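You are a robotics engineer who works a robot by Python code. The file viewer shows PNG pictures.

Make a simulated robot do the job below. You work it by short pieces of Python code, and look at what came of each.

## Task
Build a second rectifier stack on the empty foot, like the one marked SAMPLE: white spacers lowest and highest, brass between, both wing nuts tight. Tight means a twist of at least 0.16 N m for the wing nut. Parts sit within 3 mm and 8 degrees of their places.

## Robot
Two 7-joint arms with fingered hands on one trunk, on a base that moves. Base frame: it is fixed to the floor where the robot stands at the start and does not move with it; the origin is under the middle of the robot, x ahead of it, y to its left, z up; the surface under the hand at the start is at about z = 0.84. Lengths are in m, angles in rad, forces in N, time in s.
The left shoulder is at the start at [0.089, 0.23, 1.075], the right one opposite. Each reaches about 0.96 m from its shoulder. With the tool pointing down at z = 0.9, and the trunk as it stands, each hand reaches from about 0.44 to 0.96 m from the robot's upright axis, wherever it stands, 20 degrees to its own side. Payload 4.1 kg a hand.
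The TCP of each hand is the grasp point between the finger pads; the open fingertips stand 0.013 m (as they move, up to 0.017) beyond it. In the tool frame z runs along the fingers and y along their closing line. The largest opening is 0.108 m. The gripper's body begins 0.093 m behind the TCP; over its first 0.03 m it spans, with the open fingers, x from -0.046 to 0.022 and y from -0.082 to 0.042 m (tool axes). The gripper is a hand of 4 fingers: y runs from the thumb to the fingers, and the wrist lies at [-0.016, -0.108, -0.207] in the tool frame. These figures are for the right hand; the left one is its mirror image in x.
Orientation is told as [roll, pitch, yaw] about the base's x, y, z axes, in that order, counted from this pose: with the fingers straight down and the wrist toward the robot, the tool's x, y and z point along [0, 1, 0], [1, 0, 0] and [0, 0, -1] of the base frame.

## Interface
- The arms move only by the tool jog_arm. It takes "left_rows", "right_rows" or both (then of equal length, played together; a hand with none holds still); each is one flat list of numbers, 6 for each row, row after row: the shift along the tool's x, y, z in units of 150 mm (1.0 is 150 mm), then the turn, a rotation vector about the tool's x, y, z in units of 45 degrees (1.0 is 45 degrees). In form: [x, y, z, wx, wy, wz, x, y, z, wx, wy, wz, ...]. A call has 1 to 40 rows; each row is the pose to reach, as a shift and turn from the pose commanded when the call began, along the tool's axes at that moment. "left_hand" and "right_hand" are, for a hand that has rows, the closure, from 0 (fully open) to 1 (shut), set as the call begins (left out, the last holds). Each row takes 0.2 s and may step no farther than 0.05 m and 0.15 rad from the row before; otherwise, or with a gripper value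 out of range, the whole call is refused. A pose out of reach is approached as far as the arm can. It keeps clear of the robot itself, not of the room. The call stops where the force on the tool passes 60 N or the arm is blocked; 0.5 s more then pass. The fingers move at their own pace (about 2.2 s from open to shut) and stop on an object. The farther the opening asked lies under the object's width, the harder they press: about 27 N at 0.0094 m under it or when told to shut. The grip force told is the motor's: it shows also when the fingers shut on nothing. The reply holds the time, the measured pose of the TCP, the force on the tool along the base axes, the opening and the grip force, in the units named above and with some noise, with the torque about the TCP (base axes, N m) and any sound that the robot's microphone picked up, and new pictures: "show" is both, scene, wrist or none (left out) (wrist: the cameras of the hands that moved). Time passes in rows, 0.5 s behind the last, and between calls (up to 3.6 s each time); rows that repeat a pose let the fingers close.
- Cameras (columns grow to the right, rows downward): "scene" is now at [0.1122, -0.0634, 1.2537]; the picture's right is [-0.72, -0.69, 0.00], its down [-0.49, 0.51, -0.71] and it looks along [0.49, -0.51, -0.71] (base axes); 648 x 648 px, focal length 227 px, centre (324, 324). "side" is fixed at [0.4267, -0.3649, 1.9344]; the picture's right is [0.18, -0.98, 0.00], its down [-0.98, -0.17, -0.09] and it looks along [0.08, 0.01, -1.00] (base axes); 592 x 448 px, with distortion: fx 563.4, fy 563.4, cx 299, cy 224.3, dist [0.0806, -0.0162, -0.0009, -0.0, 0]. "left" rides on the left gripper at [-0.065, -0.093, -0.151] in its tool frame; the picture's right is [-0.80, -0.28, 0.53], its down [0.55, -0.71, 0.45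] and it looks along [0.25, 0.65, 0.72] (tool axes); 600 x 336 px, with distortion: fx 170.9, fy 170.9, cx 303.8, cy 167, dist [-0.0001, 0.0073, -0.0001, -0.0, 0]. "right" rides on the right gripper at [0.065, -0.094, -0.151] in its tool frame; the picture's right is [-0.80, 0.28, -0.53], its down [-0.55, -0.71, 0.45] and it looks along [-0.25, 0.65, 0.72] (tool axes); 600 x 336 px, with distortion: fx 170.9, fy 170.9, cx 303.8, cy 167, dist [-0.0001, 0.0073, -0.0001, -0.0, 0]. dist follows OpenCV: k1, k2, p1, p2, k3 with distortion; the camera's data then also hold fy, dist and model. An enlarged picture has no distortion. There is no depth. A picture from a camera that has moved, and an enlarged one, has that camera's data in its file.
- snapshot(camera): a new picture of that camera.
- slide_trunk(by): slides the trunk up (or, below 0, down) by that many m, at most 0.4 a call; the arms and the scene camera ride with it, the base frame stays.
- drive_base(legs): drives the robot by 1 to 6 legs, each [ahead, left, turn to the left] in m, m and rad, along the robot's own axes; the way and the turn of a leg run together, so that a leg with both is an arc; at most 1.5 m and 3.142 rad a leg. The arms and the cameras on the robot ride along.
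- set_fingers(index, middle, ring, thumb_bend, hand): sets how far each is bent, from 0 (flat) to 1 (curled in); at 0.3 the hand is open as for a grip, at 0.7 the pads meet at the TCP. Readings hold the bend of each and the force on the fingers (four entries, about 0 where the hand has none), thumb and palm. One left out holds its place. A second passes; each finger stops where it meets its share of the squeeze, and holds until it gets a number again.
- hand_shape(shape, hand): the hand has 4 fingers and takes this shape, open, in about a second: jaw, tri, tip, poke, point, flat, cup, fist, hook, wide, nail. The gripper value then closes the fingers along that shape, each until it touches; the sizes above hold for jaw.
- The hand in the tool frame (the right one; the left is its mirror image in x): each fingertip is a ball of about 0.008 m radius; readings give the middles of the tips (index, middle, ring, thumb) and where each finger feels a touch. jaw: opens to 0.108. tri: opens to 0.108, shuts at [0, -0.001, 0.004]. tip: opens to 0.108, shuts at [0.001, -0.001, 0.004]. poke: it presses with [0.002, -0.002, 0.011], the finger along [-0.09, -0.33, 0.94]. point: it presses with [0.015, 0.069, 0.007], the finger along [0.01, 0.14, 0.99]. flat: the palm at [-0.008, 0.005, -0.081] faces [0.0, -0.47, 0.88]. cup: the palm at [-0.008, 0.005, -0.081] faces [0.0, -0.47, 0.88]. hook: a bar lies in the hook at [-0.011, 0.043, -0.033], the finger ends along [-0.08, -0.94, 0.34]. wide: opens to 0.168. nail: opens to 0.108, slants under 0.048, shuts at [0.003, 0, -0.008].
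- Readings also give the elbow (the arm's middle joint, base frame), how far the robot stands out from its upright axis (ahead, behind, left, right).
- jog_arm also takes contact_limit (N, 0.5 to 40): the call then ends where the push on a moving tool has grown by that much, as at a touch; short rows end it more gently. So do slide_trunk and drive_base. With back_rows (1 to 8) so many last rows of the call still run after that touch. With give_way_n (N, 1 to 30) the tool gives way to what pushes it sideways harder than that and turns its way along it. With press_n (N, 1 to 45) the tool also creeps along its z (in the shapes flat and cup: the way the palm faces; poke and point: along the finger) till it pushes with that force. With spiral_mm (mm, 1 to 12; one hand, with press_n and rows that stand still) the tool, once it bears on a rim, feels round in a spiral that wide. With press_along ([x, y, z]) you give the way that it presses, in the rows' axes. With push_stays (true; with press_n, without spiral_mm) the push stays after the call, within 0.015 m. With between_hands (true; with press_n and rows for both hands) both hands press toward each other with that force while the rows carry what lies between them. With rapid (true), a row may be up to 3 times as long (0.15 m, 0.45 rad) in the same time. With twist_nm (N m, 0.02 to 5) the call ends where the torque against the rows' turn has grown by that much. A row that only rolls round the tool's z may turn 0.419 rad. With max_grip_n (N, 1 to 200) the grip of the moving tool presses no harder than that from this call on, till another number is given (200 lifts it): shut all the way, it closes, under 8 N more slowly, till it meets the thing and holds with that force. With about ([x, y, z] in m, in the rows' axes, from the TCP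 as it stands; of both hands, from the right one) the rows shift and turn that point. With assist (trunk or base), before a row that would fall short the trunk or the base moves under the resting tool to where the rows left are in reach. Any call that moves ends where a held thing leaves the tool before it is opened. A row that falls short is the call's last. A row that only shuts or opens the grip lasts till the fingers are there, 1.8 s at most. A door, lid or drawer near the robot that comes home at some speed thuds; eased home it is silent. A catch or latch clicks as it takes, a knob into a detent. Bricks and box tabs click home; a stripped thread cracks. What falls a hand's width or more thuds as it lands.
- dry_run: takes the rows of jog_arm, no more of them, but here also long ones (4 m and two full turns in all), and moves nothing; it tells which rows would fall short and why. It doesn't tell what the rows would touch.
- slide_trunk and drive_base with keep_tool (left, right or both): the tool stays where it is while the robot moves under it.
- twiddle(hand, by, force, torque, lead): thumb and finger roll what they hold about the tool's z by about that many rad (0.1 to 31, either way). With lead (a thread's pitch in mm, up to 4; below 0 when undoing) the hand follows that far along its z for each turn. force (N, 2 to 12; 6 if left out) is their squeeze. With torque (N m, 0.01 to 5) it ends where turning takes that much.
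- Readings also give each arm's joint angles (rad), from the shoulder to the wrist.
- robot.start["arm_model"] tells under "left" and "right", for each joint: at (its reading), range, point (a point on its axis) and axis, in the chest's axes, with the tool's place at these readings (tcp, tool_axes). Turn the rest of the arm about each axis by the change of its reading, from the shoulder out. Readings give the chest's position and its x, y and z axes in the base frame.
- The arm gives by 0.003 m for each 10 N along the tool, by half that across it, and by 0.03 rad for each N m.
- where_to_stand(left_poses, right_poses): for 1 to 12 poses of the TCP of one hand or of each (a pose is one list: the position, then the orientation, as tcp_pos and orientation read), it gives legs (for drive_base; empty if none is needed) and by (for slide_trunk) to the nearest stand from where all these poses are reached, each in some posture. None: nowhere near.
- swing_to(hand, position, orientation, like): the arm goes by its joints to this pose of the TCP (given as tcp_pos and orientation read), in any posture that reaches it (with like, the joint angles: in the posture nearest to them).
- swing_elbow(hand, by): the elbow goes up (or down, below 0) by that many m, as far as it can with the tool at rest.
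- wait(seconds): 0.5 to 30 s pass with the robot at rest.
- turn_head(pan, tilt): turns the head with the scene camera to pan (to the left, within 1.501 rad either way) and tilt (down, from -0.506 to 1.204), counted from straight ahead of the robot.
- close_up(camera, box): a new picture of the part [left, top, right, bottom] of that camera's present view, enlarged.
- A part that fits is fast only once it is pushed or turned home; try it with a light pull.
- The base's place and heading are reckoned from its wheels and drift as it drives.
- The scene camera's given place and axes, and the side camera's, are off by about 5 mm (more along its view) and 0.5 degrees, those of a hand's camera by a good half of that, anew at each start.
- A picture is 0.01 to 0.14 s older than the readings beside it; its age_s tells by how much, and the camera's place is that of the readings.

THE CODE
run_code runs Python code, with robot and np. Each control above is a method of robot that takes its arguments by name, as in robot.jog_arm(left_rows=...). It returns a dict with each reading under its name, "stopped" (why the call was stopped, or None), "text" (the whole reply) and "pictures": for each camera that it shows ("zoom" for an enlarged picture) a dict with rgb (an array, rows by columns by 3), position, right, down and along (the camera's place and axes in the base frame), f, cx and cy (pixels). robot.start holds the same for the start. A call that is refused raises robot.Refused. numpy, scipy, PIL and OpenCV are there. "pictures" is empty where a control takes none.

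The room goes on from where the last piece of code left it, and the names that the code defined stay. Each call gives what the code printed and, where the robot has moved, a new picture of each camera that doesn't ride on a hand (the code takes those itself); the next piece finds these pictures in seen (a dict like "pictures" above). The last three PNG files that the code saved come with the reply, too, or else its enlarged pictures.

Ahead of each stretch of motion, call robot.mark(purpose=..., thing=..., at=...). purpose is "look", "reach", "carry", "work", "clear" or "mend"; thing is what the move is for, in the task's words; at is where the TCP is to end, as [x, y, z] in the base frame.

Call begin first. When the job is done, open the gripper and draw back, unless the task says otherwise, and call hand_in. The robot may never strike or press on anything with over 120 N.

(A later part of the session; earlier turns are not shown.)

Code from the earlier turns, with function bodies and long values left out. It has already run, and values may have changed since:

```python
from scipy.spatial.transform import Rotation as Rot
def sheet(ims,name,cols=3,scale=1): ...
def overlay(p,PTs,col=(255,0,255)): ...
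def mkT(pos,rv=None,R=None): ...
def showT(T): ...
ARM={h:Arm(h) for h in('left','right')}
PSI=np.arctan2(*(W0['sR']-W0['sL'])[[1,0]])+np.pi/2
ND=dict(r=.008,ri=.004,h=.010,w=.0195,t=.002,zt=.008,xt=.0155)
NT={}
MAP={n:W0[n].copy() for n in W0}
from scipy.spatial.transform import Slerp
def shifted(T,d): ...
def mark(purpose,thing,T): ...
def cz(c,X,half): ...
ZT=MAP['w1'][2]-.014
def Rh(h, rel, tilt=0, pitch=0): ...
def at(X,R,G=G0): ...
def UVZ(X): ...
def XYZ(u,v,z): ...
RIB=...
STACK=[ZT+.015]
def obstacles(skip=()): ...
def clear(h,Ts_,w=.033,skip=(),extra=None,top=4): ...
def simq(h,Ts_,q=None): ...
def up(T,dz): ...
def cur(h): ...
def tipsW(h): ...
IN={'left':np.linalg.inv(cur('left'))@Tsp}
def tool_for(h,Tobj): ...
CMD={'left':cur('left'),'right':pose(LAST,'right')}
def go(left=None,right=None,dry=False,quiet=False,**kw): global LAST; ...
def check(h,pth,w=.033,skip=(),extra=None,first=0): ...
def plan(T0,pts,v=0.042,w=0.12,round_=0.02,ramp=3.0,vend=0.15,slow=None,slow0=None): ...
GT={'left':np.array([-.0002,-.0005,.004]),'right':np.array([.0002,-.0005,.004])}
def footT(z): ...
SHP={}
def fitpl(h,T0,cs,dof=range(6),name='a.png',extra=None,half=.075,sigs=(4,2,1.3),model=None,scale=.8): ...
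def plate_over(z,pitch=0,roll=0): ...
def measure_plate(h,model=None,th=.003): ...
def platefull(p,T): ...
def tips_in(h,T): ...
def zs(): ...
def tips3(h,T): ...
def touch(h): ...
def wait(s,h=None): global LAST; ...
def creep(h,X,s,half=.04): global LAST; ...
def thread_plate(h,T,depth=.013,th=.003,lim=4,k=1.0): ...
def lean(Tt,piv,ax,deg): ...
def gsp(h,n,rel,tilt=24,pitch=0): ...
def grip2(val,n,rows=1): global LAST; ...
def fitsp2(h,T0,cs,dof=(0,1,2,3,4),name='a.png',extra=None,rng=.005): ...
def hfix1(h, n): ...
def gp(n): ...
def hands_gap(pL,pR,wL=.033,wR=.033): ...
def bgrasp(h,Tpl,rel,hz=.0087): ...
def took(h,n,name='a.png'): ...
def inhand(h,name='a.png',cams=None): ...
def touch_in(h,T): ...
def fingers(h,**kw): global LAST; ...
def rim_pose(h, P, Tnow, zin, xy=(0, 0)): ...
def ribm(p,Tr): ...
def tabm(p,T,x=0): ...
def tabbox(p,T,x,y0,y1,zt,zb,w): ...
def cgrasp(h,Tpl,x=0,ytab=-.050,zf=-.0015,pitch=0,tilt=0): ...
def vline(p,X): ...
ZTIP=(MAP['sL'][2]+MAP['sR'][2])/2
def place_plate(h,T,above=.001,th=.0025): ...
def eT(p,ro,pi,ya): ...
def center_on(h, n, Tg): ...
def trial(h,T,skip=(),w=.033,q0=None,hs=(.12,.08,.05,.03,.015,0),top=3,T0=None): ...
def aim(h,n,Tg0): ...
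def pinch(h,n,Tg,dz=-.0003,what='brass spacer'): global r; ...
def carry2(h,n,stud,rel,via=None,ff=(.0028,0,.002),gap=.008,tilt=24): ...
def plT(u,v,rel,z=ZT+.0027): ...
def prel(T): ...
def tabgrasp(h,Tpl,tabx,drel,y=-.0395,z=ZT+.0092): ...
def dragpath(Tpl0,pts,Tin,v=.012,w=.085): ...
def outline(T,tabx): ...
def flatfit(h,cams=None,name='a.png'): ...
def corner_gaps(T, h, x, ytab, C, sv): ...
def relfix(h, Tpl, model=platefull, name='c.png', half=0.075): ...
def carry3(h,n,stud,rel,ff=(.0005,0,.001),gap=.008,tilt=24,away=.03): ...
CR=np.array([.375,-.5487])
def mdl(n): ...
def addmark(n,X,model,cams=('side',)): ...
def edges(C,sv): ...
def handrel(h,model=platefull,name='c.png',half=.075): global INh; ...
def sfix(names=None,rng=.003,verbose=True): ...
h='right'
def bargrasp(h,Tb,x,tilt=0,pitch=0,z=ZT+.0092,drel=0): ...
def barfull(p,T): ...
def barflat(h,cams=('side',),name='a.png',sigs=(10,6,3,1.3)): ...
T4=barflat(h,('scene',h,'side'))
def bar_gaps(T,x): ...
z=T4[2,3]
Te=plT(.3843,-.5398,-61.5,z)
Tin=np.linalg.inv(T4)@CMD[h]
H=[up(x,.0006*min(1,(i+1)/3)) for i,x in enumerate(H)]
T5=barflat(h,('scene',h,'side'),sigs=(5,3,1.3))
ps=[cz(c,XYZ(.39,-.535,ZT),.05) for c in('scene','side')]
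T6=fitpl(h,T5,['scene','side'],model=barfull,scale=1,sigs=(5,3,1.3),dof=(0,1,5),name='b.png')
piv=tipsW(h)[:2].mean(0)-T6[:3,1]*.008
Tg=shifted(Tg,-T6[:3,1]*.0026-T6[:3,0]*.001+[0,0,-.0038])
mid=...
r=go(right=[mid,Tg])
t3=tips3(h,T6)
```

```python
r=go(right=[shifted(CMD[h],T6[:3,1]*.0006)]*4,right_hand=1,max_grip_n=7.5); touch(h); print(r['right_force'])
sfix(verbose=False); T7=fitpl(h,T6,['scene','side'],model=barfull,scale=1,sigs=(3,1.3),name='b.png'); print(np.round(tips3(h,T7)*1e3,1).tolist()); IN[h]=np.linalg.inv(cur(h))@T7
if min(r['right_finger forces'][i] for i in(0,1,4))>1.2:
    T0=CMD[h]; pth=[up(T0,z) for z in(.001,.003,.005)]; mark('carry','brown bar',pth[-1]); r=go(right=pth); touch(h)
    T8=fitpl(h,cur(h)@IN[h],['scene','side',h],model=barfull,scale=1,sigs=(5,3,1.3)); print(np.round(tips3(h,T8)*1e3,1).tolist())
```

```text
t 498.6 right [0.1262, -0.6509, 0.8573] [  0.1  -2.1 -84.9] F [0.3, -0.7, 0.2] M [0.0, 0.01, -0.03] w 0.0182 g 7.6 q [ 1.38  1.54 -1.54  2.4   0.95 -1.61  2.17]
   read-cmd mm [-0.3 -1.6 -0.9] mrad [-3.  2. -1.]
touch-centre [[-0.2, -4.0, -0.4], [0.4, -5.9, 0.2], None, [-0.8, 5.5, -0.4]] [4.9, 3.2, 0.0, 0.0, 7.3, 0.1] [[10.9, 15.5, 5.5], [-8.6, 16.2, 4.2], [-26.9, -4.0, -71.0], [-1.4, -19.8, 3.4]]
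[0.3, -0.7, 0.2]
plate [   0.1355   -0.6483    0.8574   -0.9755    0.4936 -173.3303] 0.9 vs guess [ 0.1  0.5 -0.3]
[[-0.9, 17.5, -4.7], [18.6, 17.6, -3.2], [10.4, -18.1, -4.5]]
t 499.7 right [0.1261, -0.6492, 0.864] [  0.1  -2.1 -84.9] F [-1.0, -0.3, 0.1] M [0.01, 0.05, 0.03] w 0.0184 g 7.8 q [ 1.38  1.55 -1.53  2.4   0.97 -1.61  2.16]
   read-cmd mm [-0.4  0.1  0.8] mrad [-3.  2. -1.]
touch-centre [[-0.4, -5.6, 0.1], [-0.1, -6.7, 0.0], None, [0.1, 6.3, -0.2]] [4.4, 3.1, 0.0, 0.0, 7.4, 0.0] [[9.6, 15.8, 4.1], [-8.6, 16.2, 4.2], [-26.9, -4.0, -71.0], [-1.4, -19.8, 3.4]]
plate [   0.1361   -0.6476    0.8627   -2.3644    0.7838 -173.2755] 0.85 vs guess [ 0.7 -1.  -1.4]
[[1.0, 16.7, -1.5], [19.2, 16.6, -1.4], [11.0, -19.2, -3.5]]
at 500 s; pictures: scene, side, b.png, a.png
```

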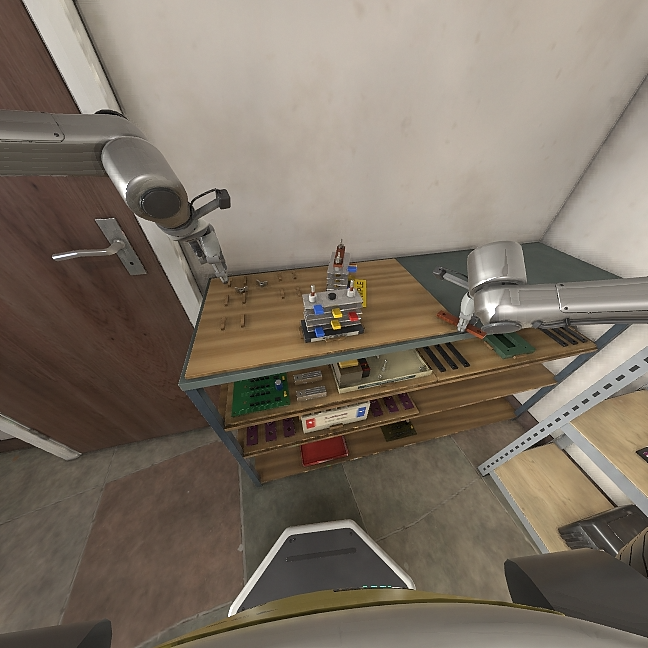

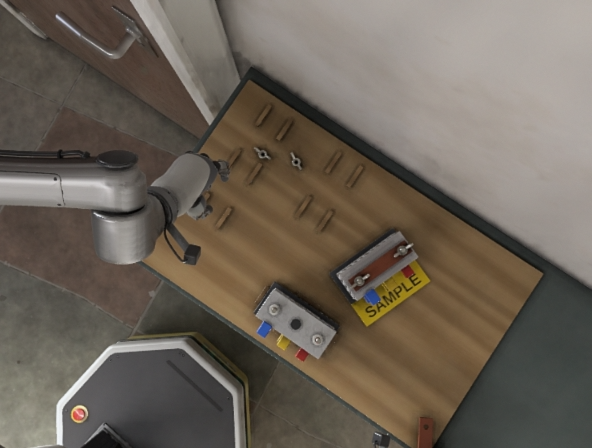

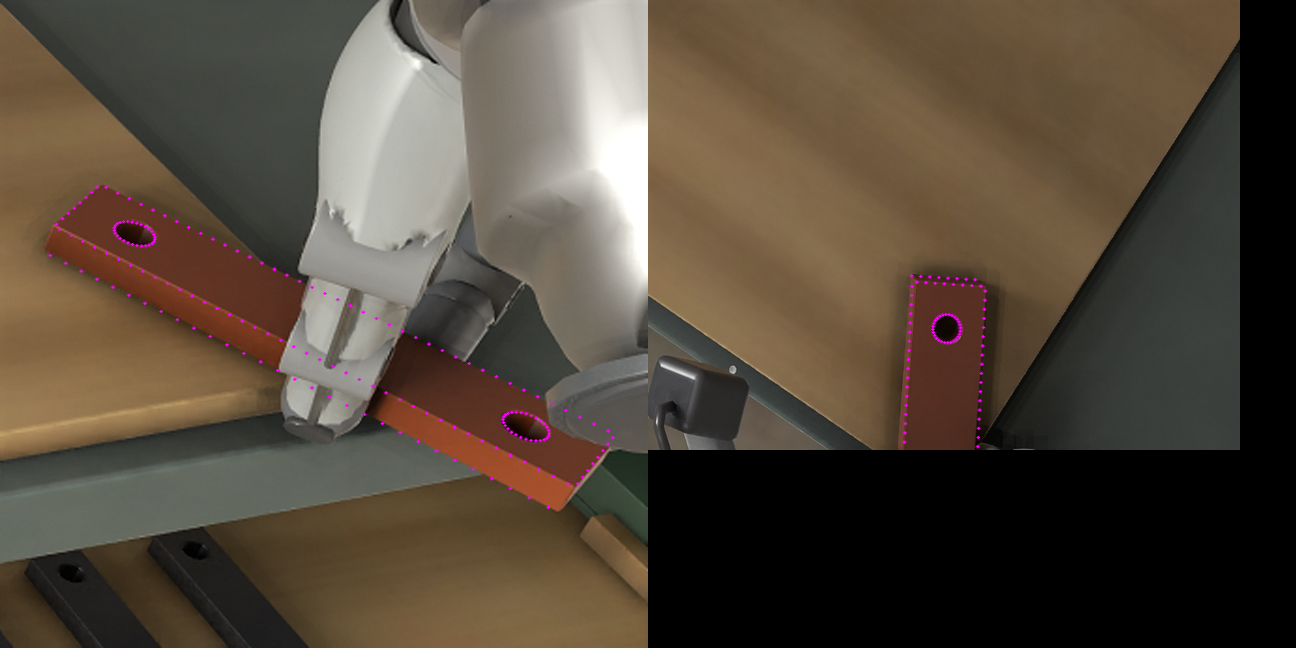

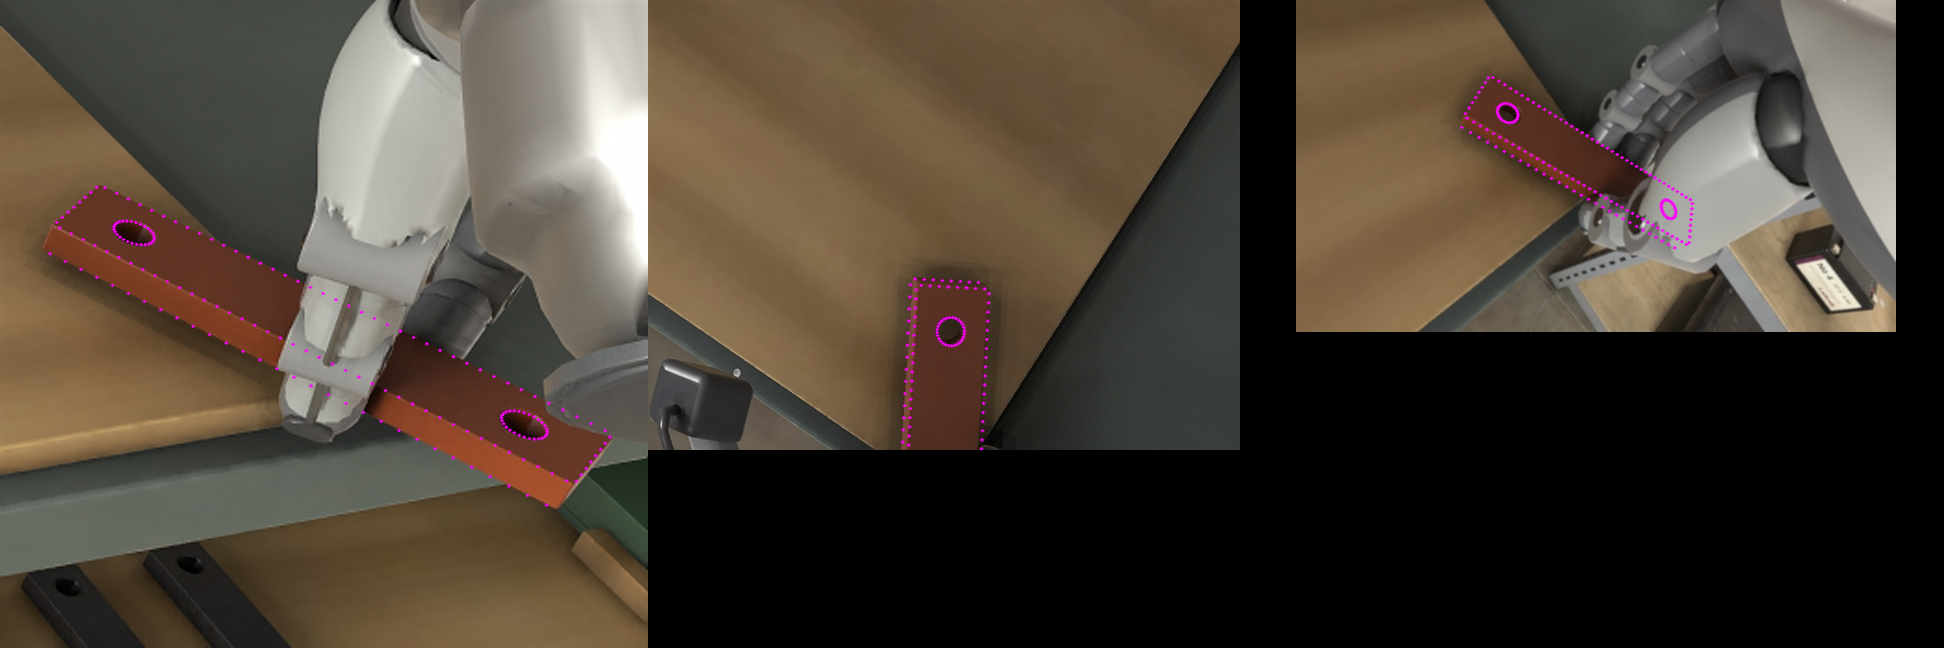

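```python
import inspect
print(MAP)
print(STACK, ZT, ZTIP)
print(IN['right'])
print(CMD['right'], cur('right'))
```

```text
{'sL': array([ 0.3467, -0.331 ,  0.9884]), 'sR': array([ 0.3107, -0.4135,  0.9884]), 'sS': array([ 0.421 , -0.4643,  0.9882]), 'sn1': array([ 0.6282, -0.2506,  0.86  ]), 'sn2': array([ 0.6249, -0.3172,  0.8602]), 'dtop': array([ 0.3285, -0.3715,  0.9571])}
[np.float64(0.8640844467074258), 0.8809, 0.8974, 0.9145, 0.9315, 0.9489] 0.8498844467074258 0.9881825169134558
[[-0.9996  0.0267 -0.0072  0.0095]
 [ 0.0263  0.9982  0.0542 -0.0017]
 [ 0.0086  0.054  -0.9985 -0.0002]
 [ 0.      0.      0.      1.    ]]
[[ 0.9959  0.0902  0.006   0.1265]
 [ 0.0903 -0.9954 -0.0334 -0.6493]
 [ 0.003   0.0338 -0.9994  0.8632]
 [ 0.      0.      0.      1.    ]] [[ 0.996   0.0896  0.0043  0.1261]
 [ 0.0897 -0.9953 -0.0368 -0.6492]
 [ 0.001   0.037  -0.9993  0.864 ]
 [ 0.      0.      0.      1.    ]]
at 500 s; pictures: none, as the robot has not moved
```

```python
h='right'
Tg=tool_for(h,plate_over(ZTIP+.0078+.008))
print(showT(Tg), UVZ(Tg[:3,3]), Tg)
print(UVZ(CMD[h][:3,3]))
print(prel(CMD[h]@IN[h]), prel(plate_over(1)))
```

```text
[  0.3262  -0.3816   1.004  176.8918   0.4102  64.8392] [[ 0.4518 -0.2188  1.004 ]] [[ 0.4251  0.904   0.046   0.3262]
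 [ 0.9051 -0.4242 -0.0295 -0.3816]
 [-0.0072  0.0542 -0.9985  1.004 ]
 [ 0.      0.      0.      1.    ]]
[[ 0.3761 -0.5441  0.8632]]
-59.665909358018524 0.0
at 500 s; pictures: none, as the robot has not moved
```

```python
from PIL import Image
for c in ['scene','side']:
    r=robot.snapshot(camera=c)
    Image.fromarray(r['pictures'][c]['rgb']).resize((r['pictures'][c]['rgb'].shape[1]*3//2,r['pictures'][c]['rgb'].shape[0]*3//2),Image.LANCZOS).save(c+'.png')
```

```text
at 500 s; pictures: scene.png, side.png
```

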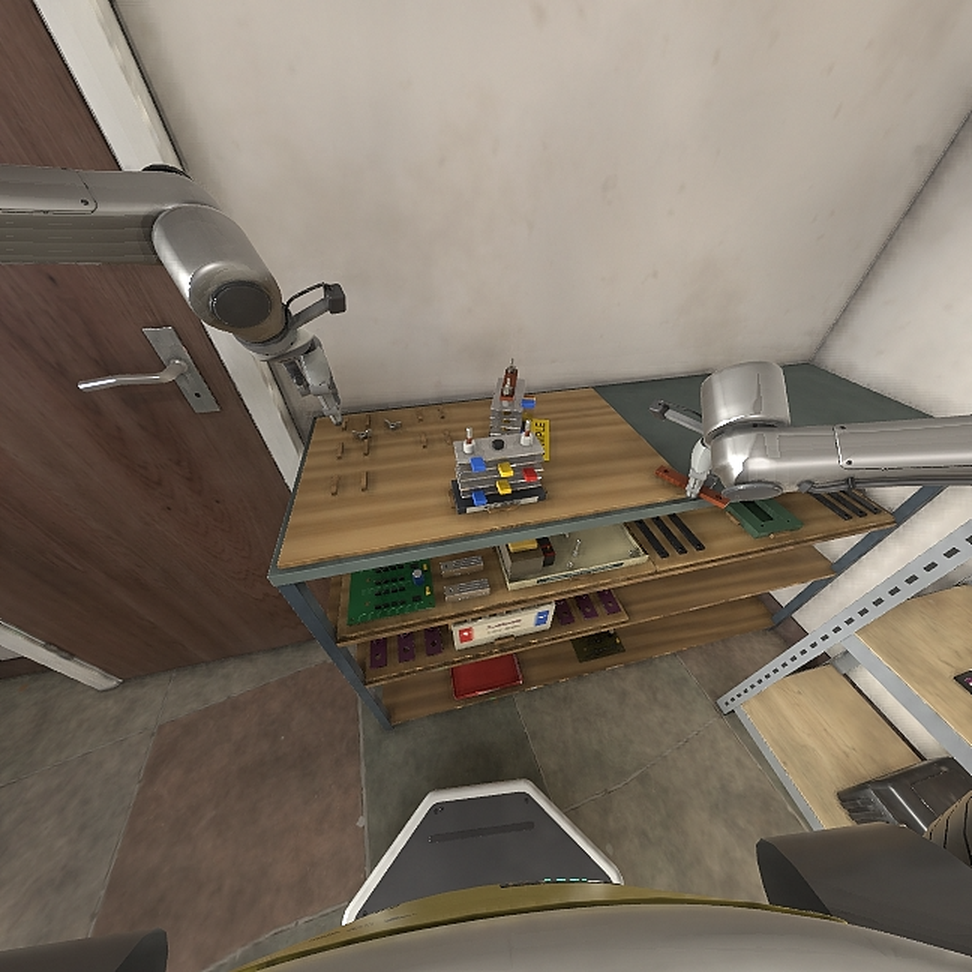

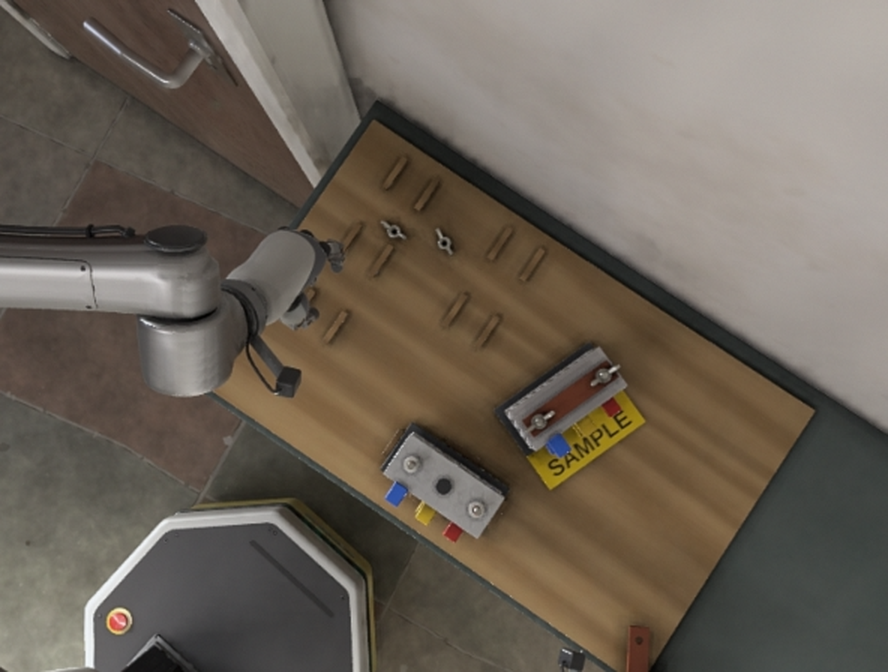

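```python
h='right'; T0=CMD[h]; Tg=tool_for(h,plate_over(ZTIP+.0078+.008)); Th=Tg[2,3]
sl=Slerp([0,1],Rot.from_matrix([T0[:3,:3],Tg[:3,:3]]))
pts=[up(T0,.018),mkT(XYZ(.415,-.495,.915),R=sl(.2).as_matrix()),mkT(XYZ(.44,-.42,.99),R=sl(.55).as_matrix()),mkT(XYZ(.45,-.335,Th+.022),R=sl(.9).as_matrix()),up(Tg,.012),Tg]
pth=plan(T0,pts,v=.026,w=.07,round_=.025,slow=(.02,.008),slow0=(.015,.008))
# bar as spheres
S=np.array([[x,y,-.004,.005] for x in np.linspace(-.056,.056,12) for y in(-.008,.008)]); E=np.c_[S[:,:3]@IN[h][:3,:3].T+IN[h][:3,3],S[:,3]]
check(h,pth,.024,extra=E,first=3)
print(list(obstacles(()).keys()))
for T in pth[::3]+[pth[-1]]:
    B=T@IN[h]; P=UVZ(S[:,:3]@B[:3,:3].T+B[:3,3]); print(np.round(UVZ(B[:3,3])[0],3),round(prel(B)),np.round(P.min(0),3),np.round(P.max(0),3))
print(go(right=pth,dry=True))
```

```text
right 25 q [ 1.75  1.04 -1.32  2.32  1.2  -1.45  1.61] margin 0.10(j4) err 0.0000 dq 0.06 elb [ 0.22 -0.56  1.2 ]
    [('sL', (7.3, 42)), ('sR', (7.3, 42)), ('table', (28.5, 0)), ('stack', (37.2, 42)), ('sample', (67.3, 32))]
['wall', 'door', 'handle', 'rack', 'table', 'sample', 'foot', 'sL', 'sR', 'stack', 'ribs', 'n2', 'n1']
[ 0.384 -0.538  0.867] -60 [ 0.332 -0.573  0.862] [ 0.436 -0.502  0.864]
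[ 0.395 -0.523  0.892] -56 [ 0.344 -0.56   0.887] [ 0.446 -0.484  0.888]
[ 0.424 -0.475  0.927] -44 [ 0.38  -0.521  0.922] [ 0.469 -0.43   0.924]
[ 0.437 -0.432  0.969] -33 [ 0.4   -0.483  0.965] [ 0.474 -0.38   0.966]
[ 0.445 -0.386  1.   ] -21 [ 0.418 -0.441  0.996] [ 0.472 -0.331  0.997]
[ 0.449 -0.337  1.021] -9 [ 0.432 -0.394  1.017] [ 0.465 -0.281  1.017]
[ 0.45  -0.264  1.021] -3 [ 0.439 -0.32   1.017] [ 0.461 -0.207  1.017]
[ 0.45  -0.219  1.015] -1 [ 0.442 -0.275  1.011] [ 0.459 -0.163  1.011]
[ 0.45  -0.209  1.004] 0 [ 0.442 -0.265  1.   ] [ 0.458 -0.153  1.   ]
[ 0.45  -0.209  1.004] 0 [ 0.442 -0.265  1.   ] [ 0.458 -0.153  1.   ]
every row is in reach
right fingertips at the last pose, as now bent (base frame): [[0.346, -0.38, 1.0], [0.338, -0.397, 1.0], [0.309, -0.402, 1.074], [0.309, -0.374, 0.999]]
at 500 s; pictures: scene, side
```

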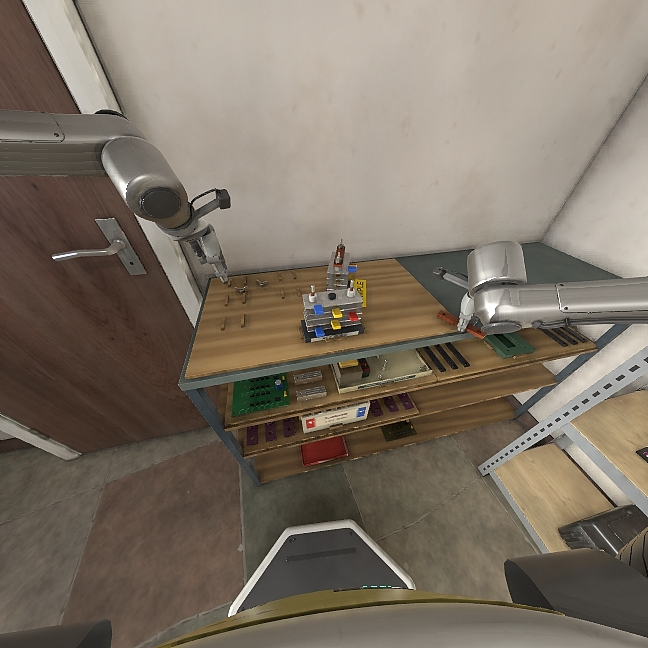

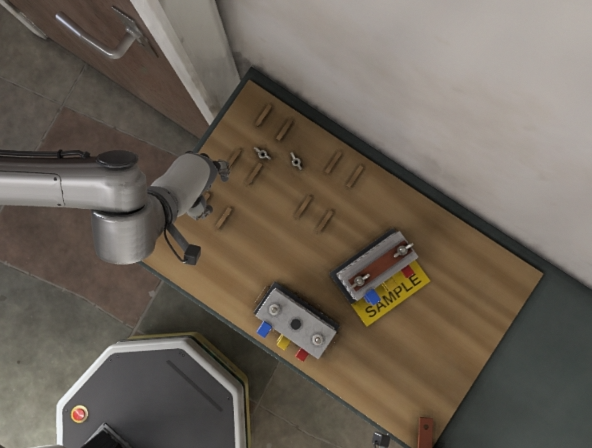

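```python
mark('carry','brown bar',Tg)
r=go(right=pth)
print(r['stopped'])
T=measure_plate(h,barfull,.0078)
```

```text
t 505.9 right [0.3267, -0.3814, 1.003] [ -0.7  -3.3 -25.2] F [-0.6, 0.2, 0.0] M [-0.01, 0.02, 0.01] w 0.0176 g 7.3 q [ 1.75  1.04 -1.34  2.31  1.18 -1.44  1.61]
   read-cmd mm [ 0.5  0.2 -1. ] mrad [-6. -0. -1.]
None
hfix: too few ['dtop']
true-cmd [ 0.5  0.2 -1. ] [3.8, 3.1, 0.0, 0.0, 7.1, 0.1] [0.01, 0.0162, 0.0041] [-0.0014, -0.0198, 0.0034]
plate [   0.3297   -0.3723    1.0032   -1.6664   -2.8884 -114.9719] 0.98 vs guess [ 0.5 -0.2  0.3]
sL hole bottom - stud, u v z mm [ 1.7 -0.1  4.8]
sR hole bottom - stud, u v z mm [-0.4  0.1  9.3]
rel foot rpy [-1.67 -2.89 -1.34]
at 506 s; pictures: scene, side, a.png
```

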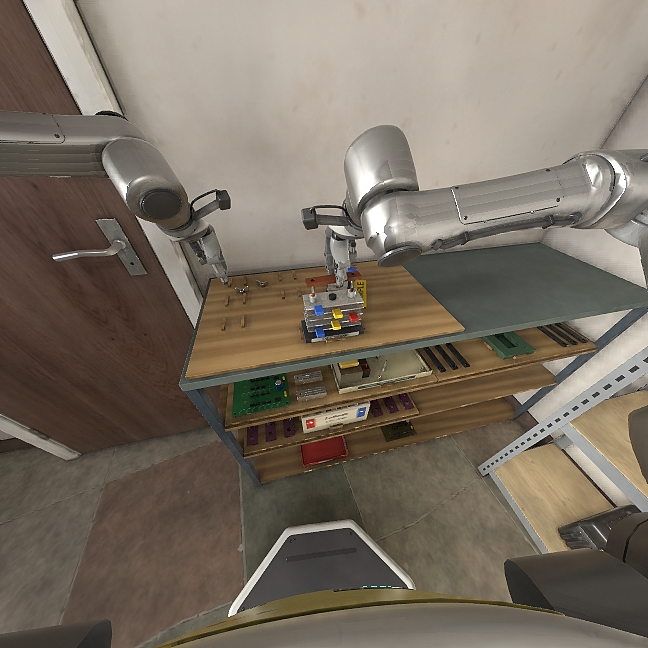

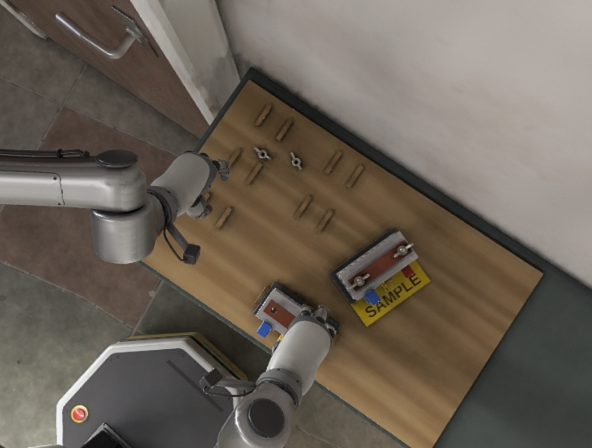

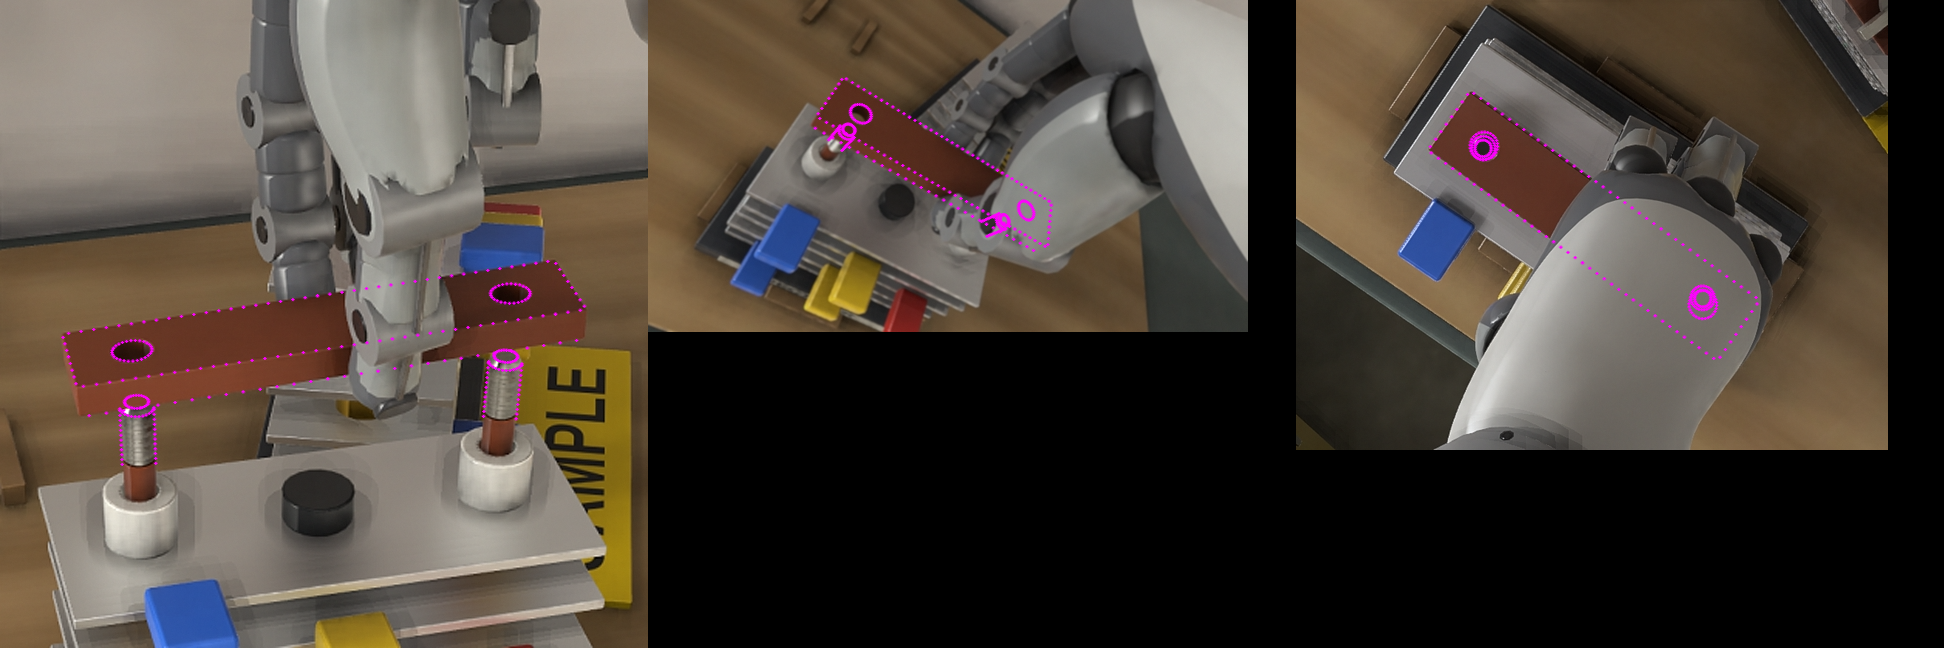

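```python
pth,seat=place_plate(h,T,th=.0078); print(len(pth),seat,[round((P@IN[h])[2,3],4) for P in pth])
mark('carry','brown bar',pth[-1])
r=go(right=pth,contact_limit=4); print(r['stopped'])
sfix(['sL','sR','sS','sn1','sn2'],verbose=False)
T=fitpl(h,cur(h)@IN[h],['scene',h,'side'],sigs=(5,3,1.3),model=barfull,scale=1)
print(np.round(np.degrees(Rot.from_matrix(footT(0)[:3,:3].T@T[:3,:3]).as_euler('xyz')),2), UVZ(T[:3,3]), UVZ(footT(0)[:3,3]))
```

```text
7 0.9707 [np.float64(1.0032), np.float64(1.0), np.float64(0.9972), np.float64(0.9942), np.float64(0.9902), np.float64(0.9842), np.float64(0.9729)]
t 508.1 right [0.3258, -0.3821, 0.9706] [  2.2  -4.6 -23.9] F [-0.1, 0.5, 0.0] M [0.0, 0.0, 0.0] w 0.0181 g 7.7 q [ 1.66  1.06 -1.35  2.36  1.05 -1.38  1.65]
   read-cmd mm [ 0.3 -0.4 -1.6] mrad [-3.  5.  1.]
None
plate [   0.3281   -0.3726    0.9721   -0.4031    0.4344 -113.4726] 0.87 vs guess [-0.4  0.3  0.9]
[-0.4   0.43  0.16] [[ 0.4499 -0.2098  0.9721]] [[ 0.4504 -0.2093  0.    ]]
at 508 s; pictures: scene, side, a.png
```

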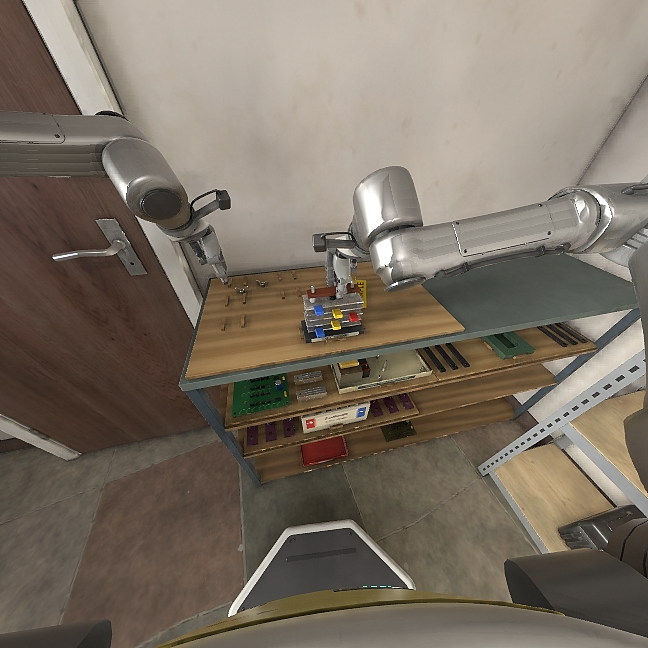

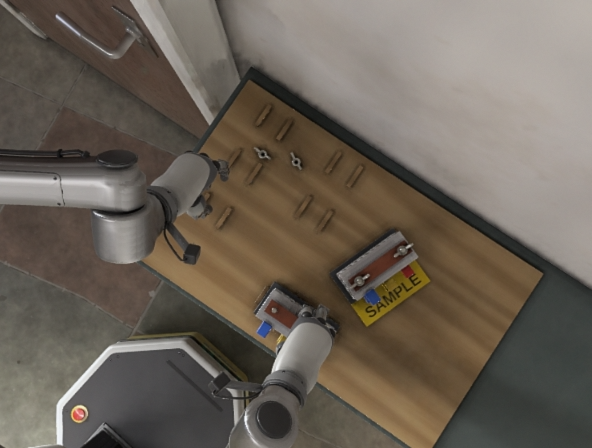

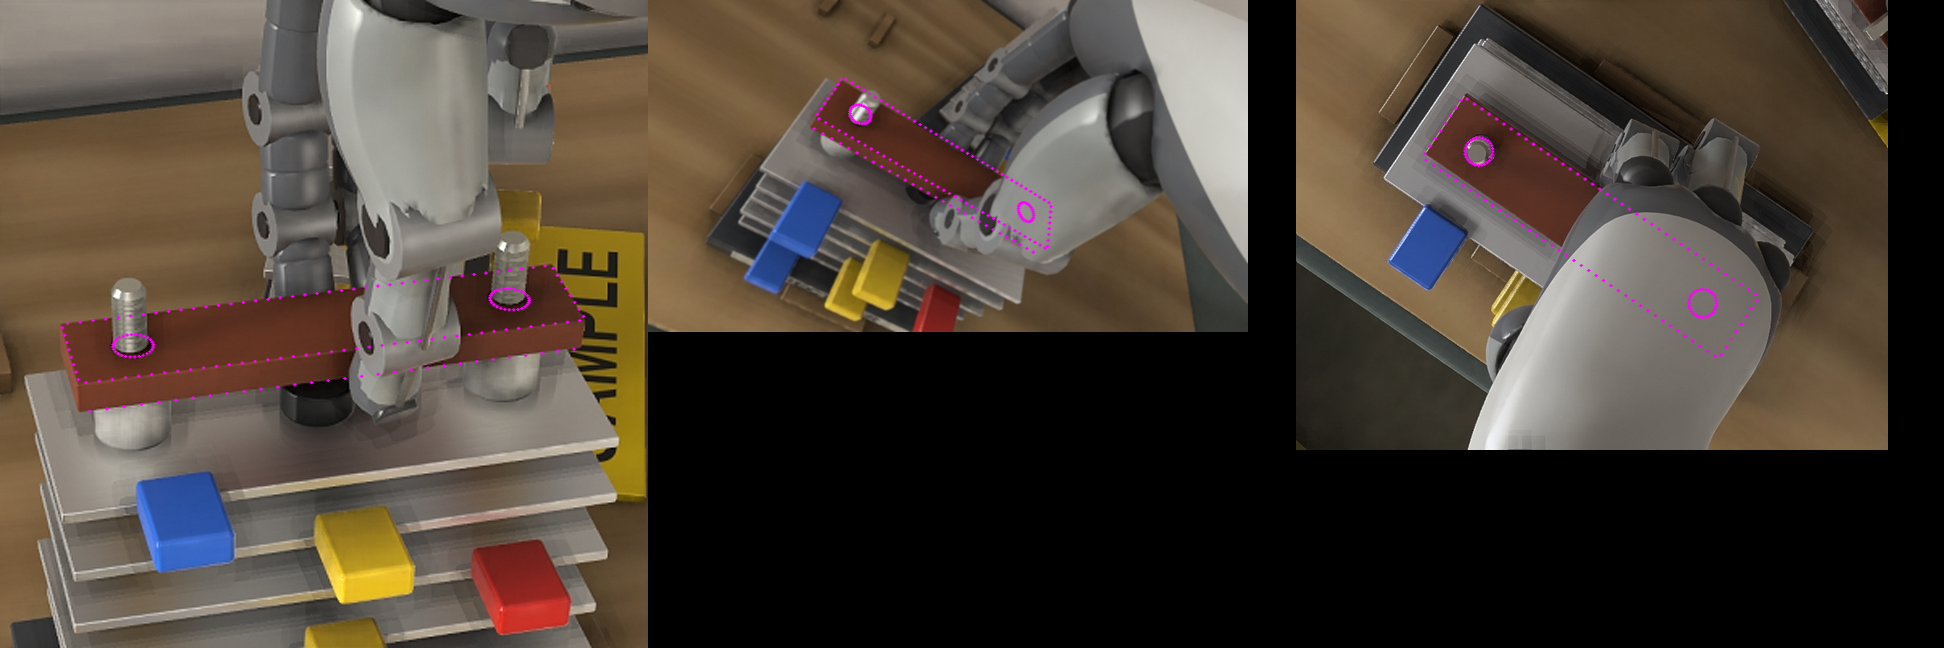

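```python
print(ND, {k:showT(T) for k,T in NT.items()}, GT, SHP)
print(RIB)
```

```text
{'r': 0.008, 'ri': 0.004, 'h': 0.01, 'w': 0.0195, 't': 0.002, 'zt': 0.008, 'xt': 0.0155} {'n1': array([   0.6282,   -0.2505,    0.86  ,    0.    ,    0.    , -114.7803]), 'n2': array([   0.625 ,   -0.3172,    0.8602,    0.    ,    0.    , -139.5773])} {'left': array([-0.0002, -0.0005,  0.004 ]), 'right': array([ 0.0002, -0.0005,  0.004 ])} {'right': 'tip'}
[array([ 0.7051, -0.2384,  0.8579]), array([ 0.6873, -0.2833,  0.8579]), array([ 0.609 , -0.1953,  0.8579]), array([ 0.5918, -0.242 ,  0.8579]), array([ 0.6389, -0.3891,  0.8579]), array([ 0.6193, -0.434 ,  0.8579]), array([ 0.5223, -0.3906,  0.8579]), array([ 0.5126, -0.1571,  0.8579]), array([ 0.4952, -0.2017,  0.8579])]
at 508 s; pictures: none, as the robot has not moved
```

```python
ps=[cz('scene',NT['n1'][:3,3],.03),cz('scene',NT['n2'][:3,3],.03),cz('left',NT['n1'][:3,3],.03),cz('left',NT['n2'][:3,3],.03),cz('side',NT['n1'][:3,3],.03),cz('side',NT['n2'][:3,3],.03)]
sheet([p['rgb'] for p in ps],'a.png',3,1)
```

```text
at 508 s; pictures: a.png
```

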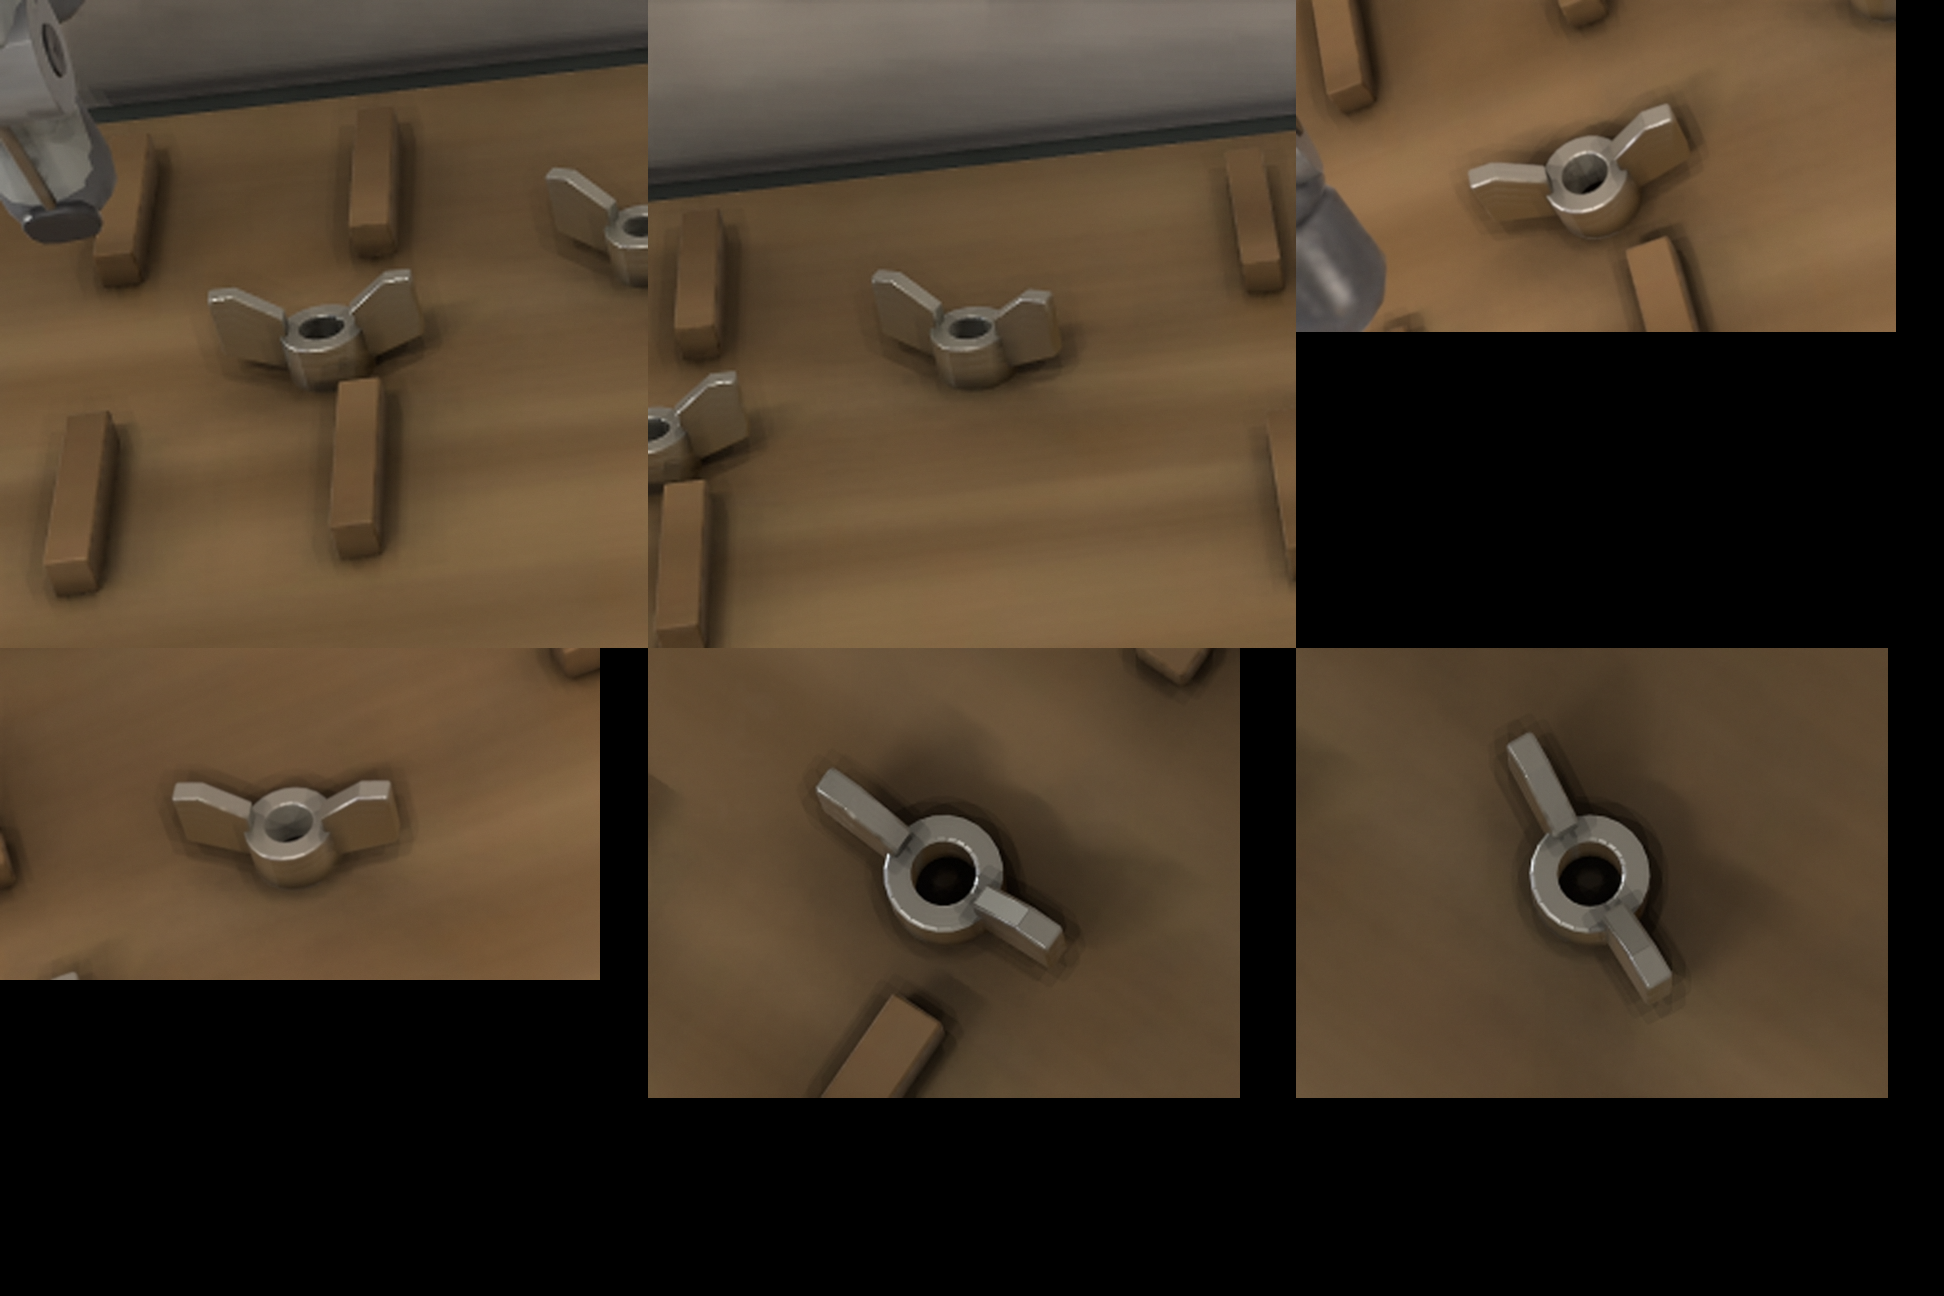

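```python
h='left'
def nutrel(T): 
    a=np.degrees(np.arctan2(T[1,0],T[0,0])-PSI); return a%180
for n in NT:
    rel=nutrel(NT[n]); X=np.r_[NT[n][:2,3],ZT+.0125]
    Tg=at(X,Rh(h,rel),GT[h]); print(n,rel,trial(h,Tg,skip=(n,),w=.054)[1:])
    print('    table',clear(h,[Tg],.054,skip=(n,),top=6))
for s in('sL','sR'):
    X=MAP[s]+[0,0,.0125]; q=simq(h,plan(CMD[h],[at(X,Rh(h,60),GT[h])]))[0]
    for rel in(60,75,90,100,110,120):
        q,t=simq(h,[at(X,Rh(h,rel),GT[h])],q); print(s,rel,t)
    for rel in np.arange(110,-91,-10):
        q,t=simq(h,[at(X,Rh(h,rel),GT[h])],q)
        if rel<-30 or rel%30==0: print(s,rel,t)
print(ARM[h].rng)
```

```text
n1 88.85063893305556 ('q [ 1.75  0.45 -1.88  0.62 -1.53  1.76 -1.06] margin 0.12(j6) err 0.0000 dq 0.24 elb [0.39 0.11 1.13]', [('ribs', (9.1, 5)), ('n2', (19.9, 5)), ('wall', (51.5, 0))])
    table [('table', (3.7, 0)), ('ribs', (9.1, 0)), ('n2', (19.9, 0)), ('wall', (51.5, 0)), ('door', (71.3, 0)), ('sample', (144.3, 0))]
n2 64.05360718371176 ('q [ 1.78  0.39 -1.84  0.63 -1.62  1.57 -1.35] margin 0.32(j6) err 0.0000 dq 0.31 elb [0.39 0.08 1.14]', [('ribs', (9.7, 5)), ('n1', (31.2, 5)), ('wall', (77.4, 0))])
    table [('table', (3.7, 0)), ('ribs', (9.7, 0)), ('n1', (31.2, 0)), ('wall', (77.4, 0)), ('sample', (106.0, 0)), ('door', (138.4, 0))]
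sL 60 q [ 2.16  0.46 -1.72  1.35 -1.34  1.84 -0.81] margin 0.17(j6) err 0.0000 dq 0.00 elb [0.33 0.07 1.28]
sL 75 q [ 2.14  0.41 -1.75  1.24 -1.24  1.93 -0.64] margin 0.08(j6) err 0.0000 dq 0.17 elb [0.33 0.05 1.27]
sL 90 q [ 2.12  0.37 -1.77  1.12 -1.13  2.01 -0.46] margin 0.00(j6) err 0.0000 dq 0.18 elb [0.33 0.04 1.26]
sL 100 q [ 2.14  0.34 -1.87  1.06 -1.    2.01 -0.36] margin 0.00(j6) err 0.0000 dq 0.14 elb [0.33 0.03 1.26]
sL 110 q [ 2.15  0.32 -1.96  1.01 -0.86  2.01 -0.25] margin 0.00(j6) err 0.0000 dq 0.14 elb [0.33 0.03 1.26]
sL 120 q [ 2.16  0.31 -2.04  0.97 -0.72  2.01 -0.14] margin 0.00(j6) err 0.0000 dq 0.13 elb [0.33 0.02 1.26]
sL 90 q [ 2.23  0.35 -1.97  1.14 -0.97  1.89 -0.53] margin 0.12(j6) err 0.0000 dq 0.12 elb [0.31 0.03 1.29]
sL 60 q [ 2.28  0.43 -1.9   1.36 -1.2   1.7  -0.85] margin 0.30(j6) err 0.0000 dq 0.10 elb [0.3  0.06 1.31]
sL 30 q [ 2.28  0.56 -1.83  1.58 -1.4   1.48 -1.17] margin 0.53(j6) err 0.0000 dq 0.11 elb [0.3  0.1  1.33]
sL 0 q [ 2.23  0.71 -1.75  1.73 -1.55  1.24 -1.55] margin 0.74(j1) err 0.0000 dq 0.14 elb [0.31 0.16 1.32]
sL -30 q [ 2.1   0.86 -1.66  1.78 -1.55  0.99 -2.1 ] margin 0.73(j4) err 0.0000 dq 0.21 elb [0.32 0.22 1.29]
sL -40 q [ 2.05  0.89 -1.62  1.77 -1.49  0.93 -2.33] margin 0.67(j7) err 0.0000 dq 0.23 elb [0.33 0.24 1.27]
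sL -50 q [ 1.98  0.91 -1.58  1.75 -1.41  0.88 -2.59] margin 0.41(j7) err 0.0000 dq 0.26 elb [0.33 0.25 1.26]
sL -60 q [ 1.91  0.92 -1.52  1.71 -1.31  0.87 -2.86] margin 0.14(j7) err 0.0000 dq 0.27 elb [0.34 0.26 1.23]
sL -70 q [ 1.37  0.71 -0.71  1.65 -1.66  1.42 -3.  ] margin 0.00(j7) err 0.0246 dq 0.81 elb [0.39 0.25 1.06]
sL -80 q [ 1.36  0.74 -0.71  1.69 -1.63  1.39 -3.  ] margin 0.00(j7) err 0.0678 dq 0.04 elb [0.38 0.26 1.05]
sL -90 q [ 1.36  0.72 -0.71  1.75 -1.63  1.39 -3.  ] margin 0.00(j7) err 0.1011 dq 0.06 elb [0.39 0.25 1.05]
sR 60 q [ 2.17  0.21 -1.7   1.02 -1.33  1.89 -0.9 ] margin 0.12(j6) err 0.0000 dq 0.00 elb [ 0.31 -0.02  1.26]
sR 75 q [ 2.15  0.15 -1.73  0.87 -1.25  2.   -0.75] margin 0.01(j6) err 0.0000 dq 0.15 elb [ 0.31 -0.04  1.24]
sR 90 q [ 2.21  0.07 -2.    0.73 -0.92  2.01 -0.64] margin 0.00(j6) err 0.0000 dq 0.33 elb [ 0.29 -0.06  1.24]
sR 100 q [ 2.26  0.01 -2.28  0.66 -0.62  2.01 -0.59] margin 0.00(j6) err 0.0000 dq 0.31 elb [ 0.28 -0.08  1.24]
sR 110 q [ 2.3  -0.04 -2.57  0.65 -0.29  2.01 -0.54] margin 0.00(j3) err 0.0026 dq 0.32 elb [ 0.26 -0.09  1.24]
sR 120 q [ 2.28 -0.02 -2.57  0.67 -0.22  2.01 -0.37] margin 0.00(j3) err 0.0106 dq 0.17 elb [ 0.27 -0.08  1.24]
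sR 90 q [ 2.4  -0.02 -2.51  0.8  -0.44  1.84 -0.81] margin 0.06(j3) err 0.0000 dq 0.12 elb [ 0.24 -0.09  1.27]
sR 60 q [ 2.52  0.07 -2.39  1.09 -0.65  1.5  -1.12] margin 0.18(j3) err 0.0000 dq 0.11 elb [ 0.21 -0.07  1.32]
sR 30 q [ 2.57  0.21 -2.29  1.33 -0.87  1.17 -1.39] margin 0.28(j3) err 0.0000 dq 0.11 elb [ 0.21 -0.03  1.36]
sR 0 q [ 2.55  0.37 -2.2   1.51 -1.08  0.87 -1.69] margin 0.37(j3) err 0.0000 dq 0.11 elb [0.22 0.03 1.38]
sR -30 q [ 2.4   0.55 -2.07  1.59 -1.18  0.68 -2.16] margin 0.50(j3) err 0.0000 dq 0.19 elb [0.27 0.1  1.36]
sR -40 q [ 2.32  0.61 -1.99  1.59 -1.17  0.65 -2.38] margin 0.57(j3) err 0.0000 dq 0.22 elb [0.29 0.12 1.34]
sR -50 q [ 2.23  0.66 -1.91  1.58 -1.13  0.65 -2.63] margin 0.37(j7) err 0.0000 dq 0.25 elb [0.31 0.14 1.32]
sR -60 q [ 2.13  0.69 -1.81  1.55 -1.08  0.68 -2.89] margin 0.11(j7) err 0.0000 dq 0.26 elb [0.33 0.16 1.29]
sR -70 q [ 1.71  0.64 -1.19  1.48 -1.44  1.09 -3.  ] margin 0.00(j7) err 0.0000 dq 0.62 elb [0.39 0.18 1.16]
sR -80 q [ 1.7   0.69 -1.19  1.54 -1.43  1.06 -3.  ] margin 0.00(j7) err 0.0507 dq 0.06 elb [0.39 0.2  1.16]
sR -90 q [ 1.7   0.7  -1.19  1.61 -1.45  1.03 -3.  ] margin 0.00(j7) err 0.0889 dq 0.07 elb [0.38 0.2  1.16]
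[[-1.1519  2.9671]
 [-0.4014  2.5656]
 [-2.5656  2.5656]
 [ 0.0349  2.5133]
 [-2.8623  2.8623]
 [-2.0071  2.0071]
 [-3.002   3.002 ]]
at 508 s; pictures: none, as the robot has not moved
```

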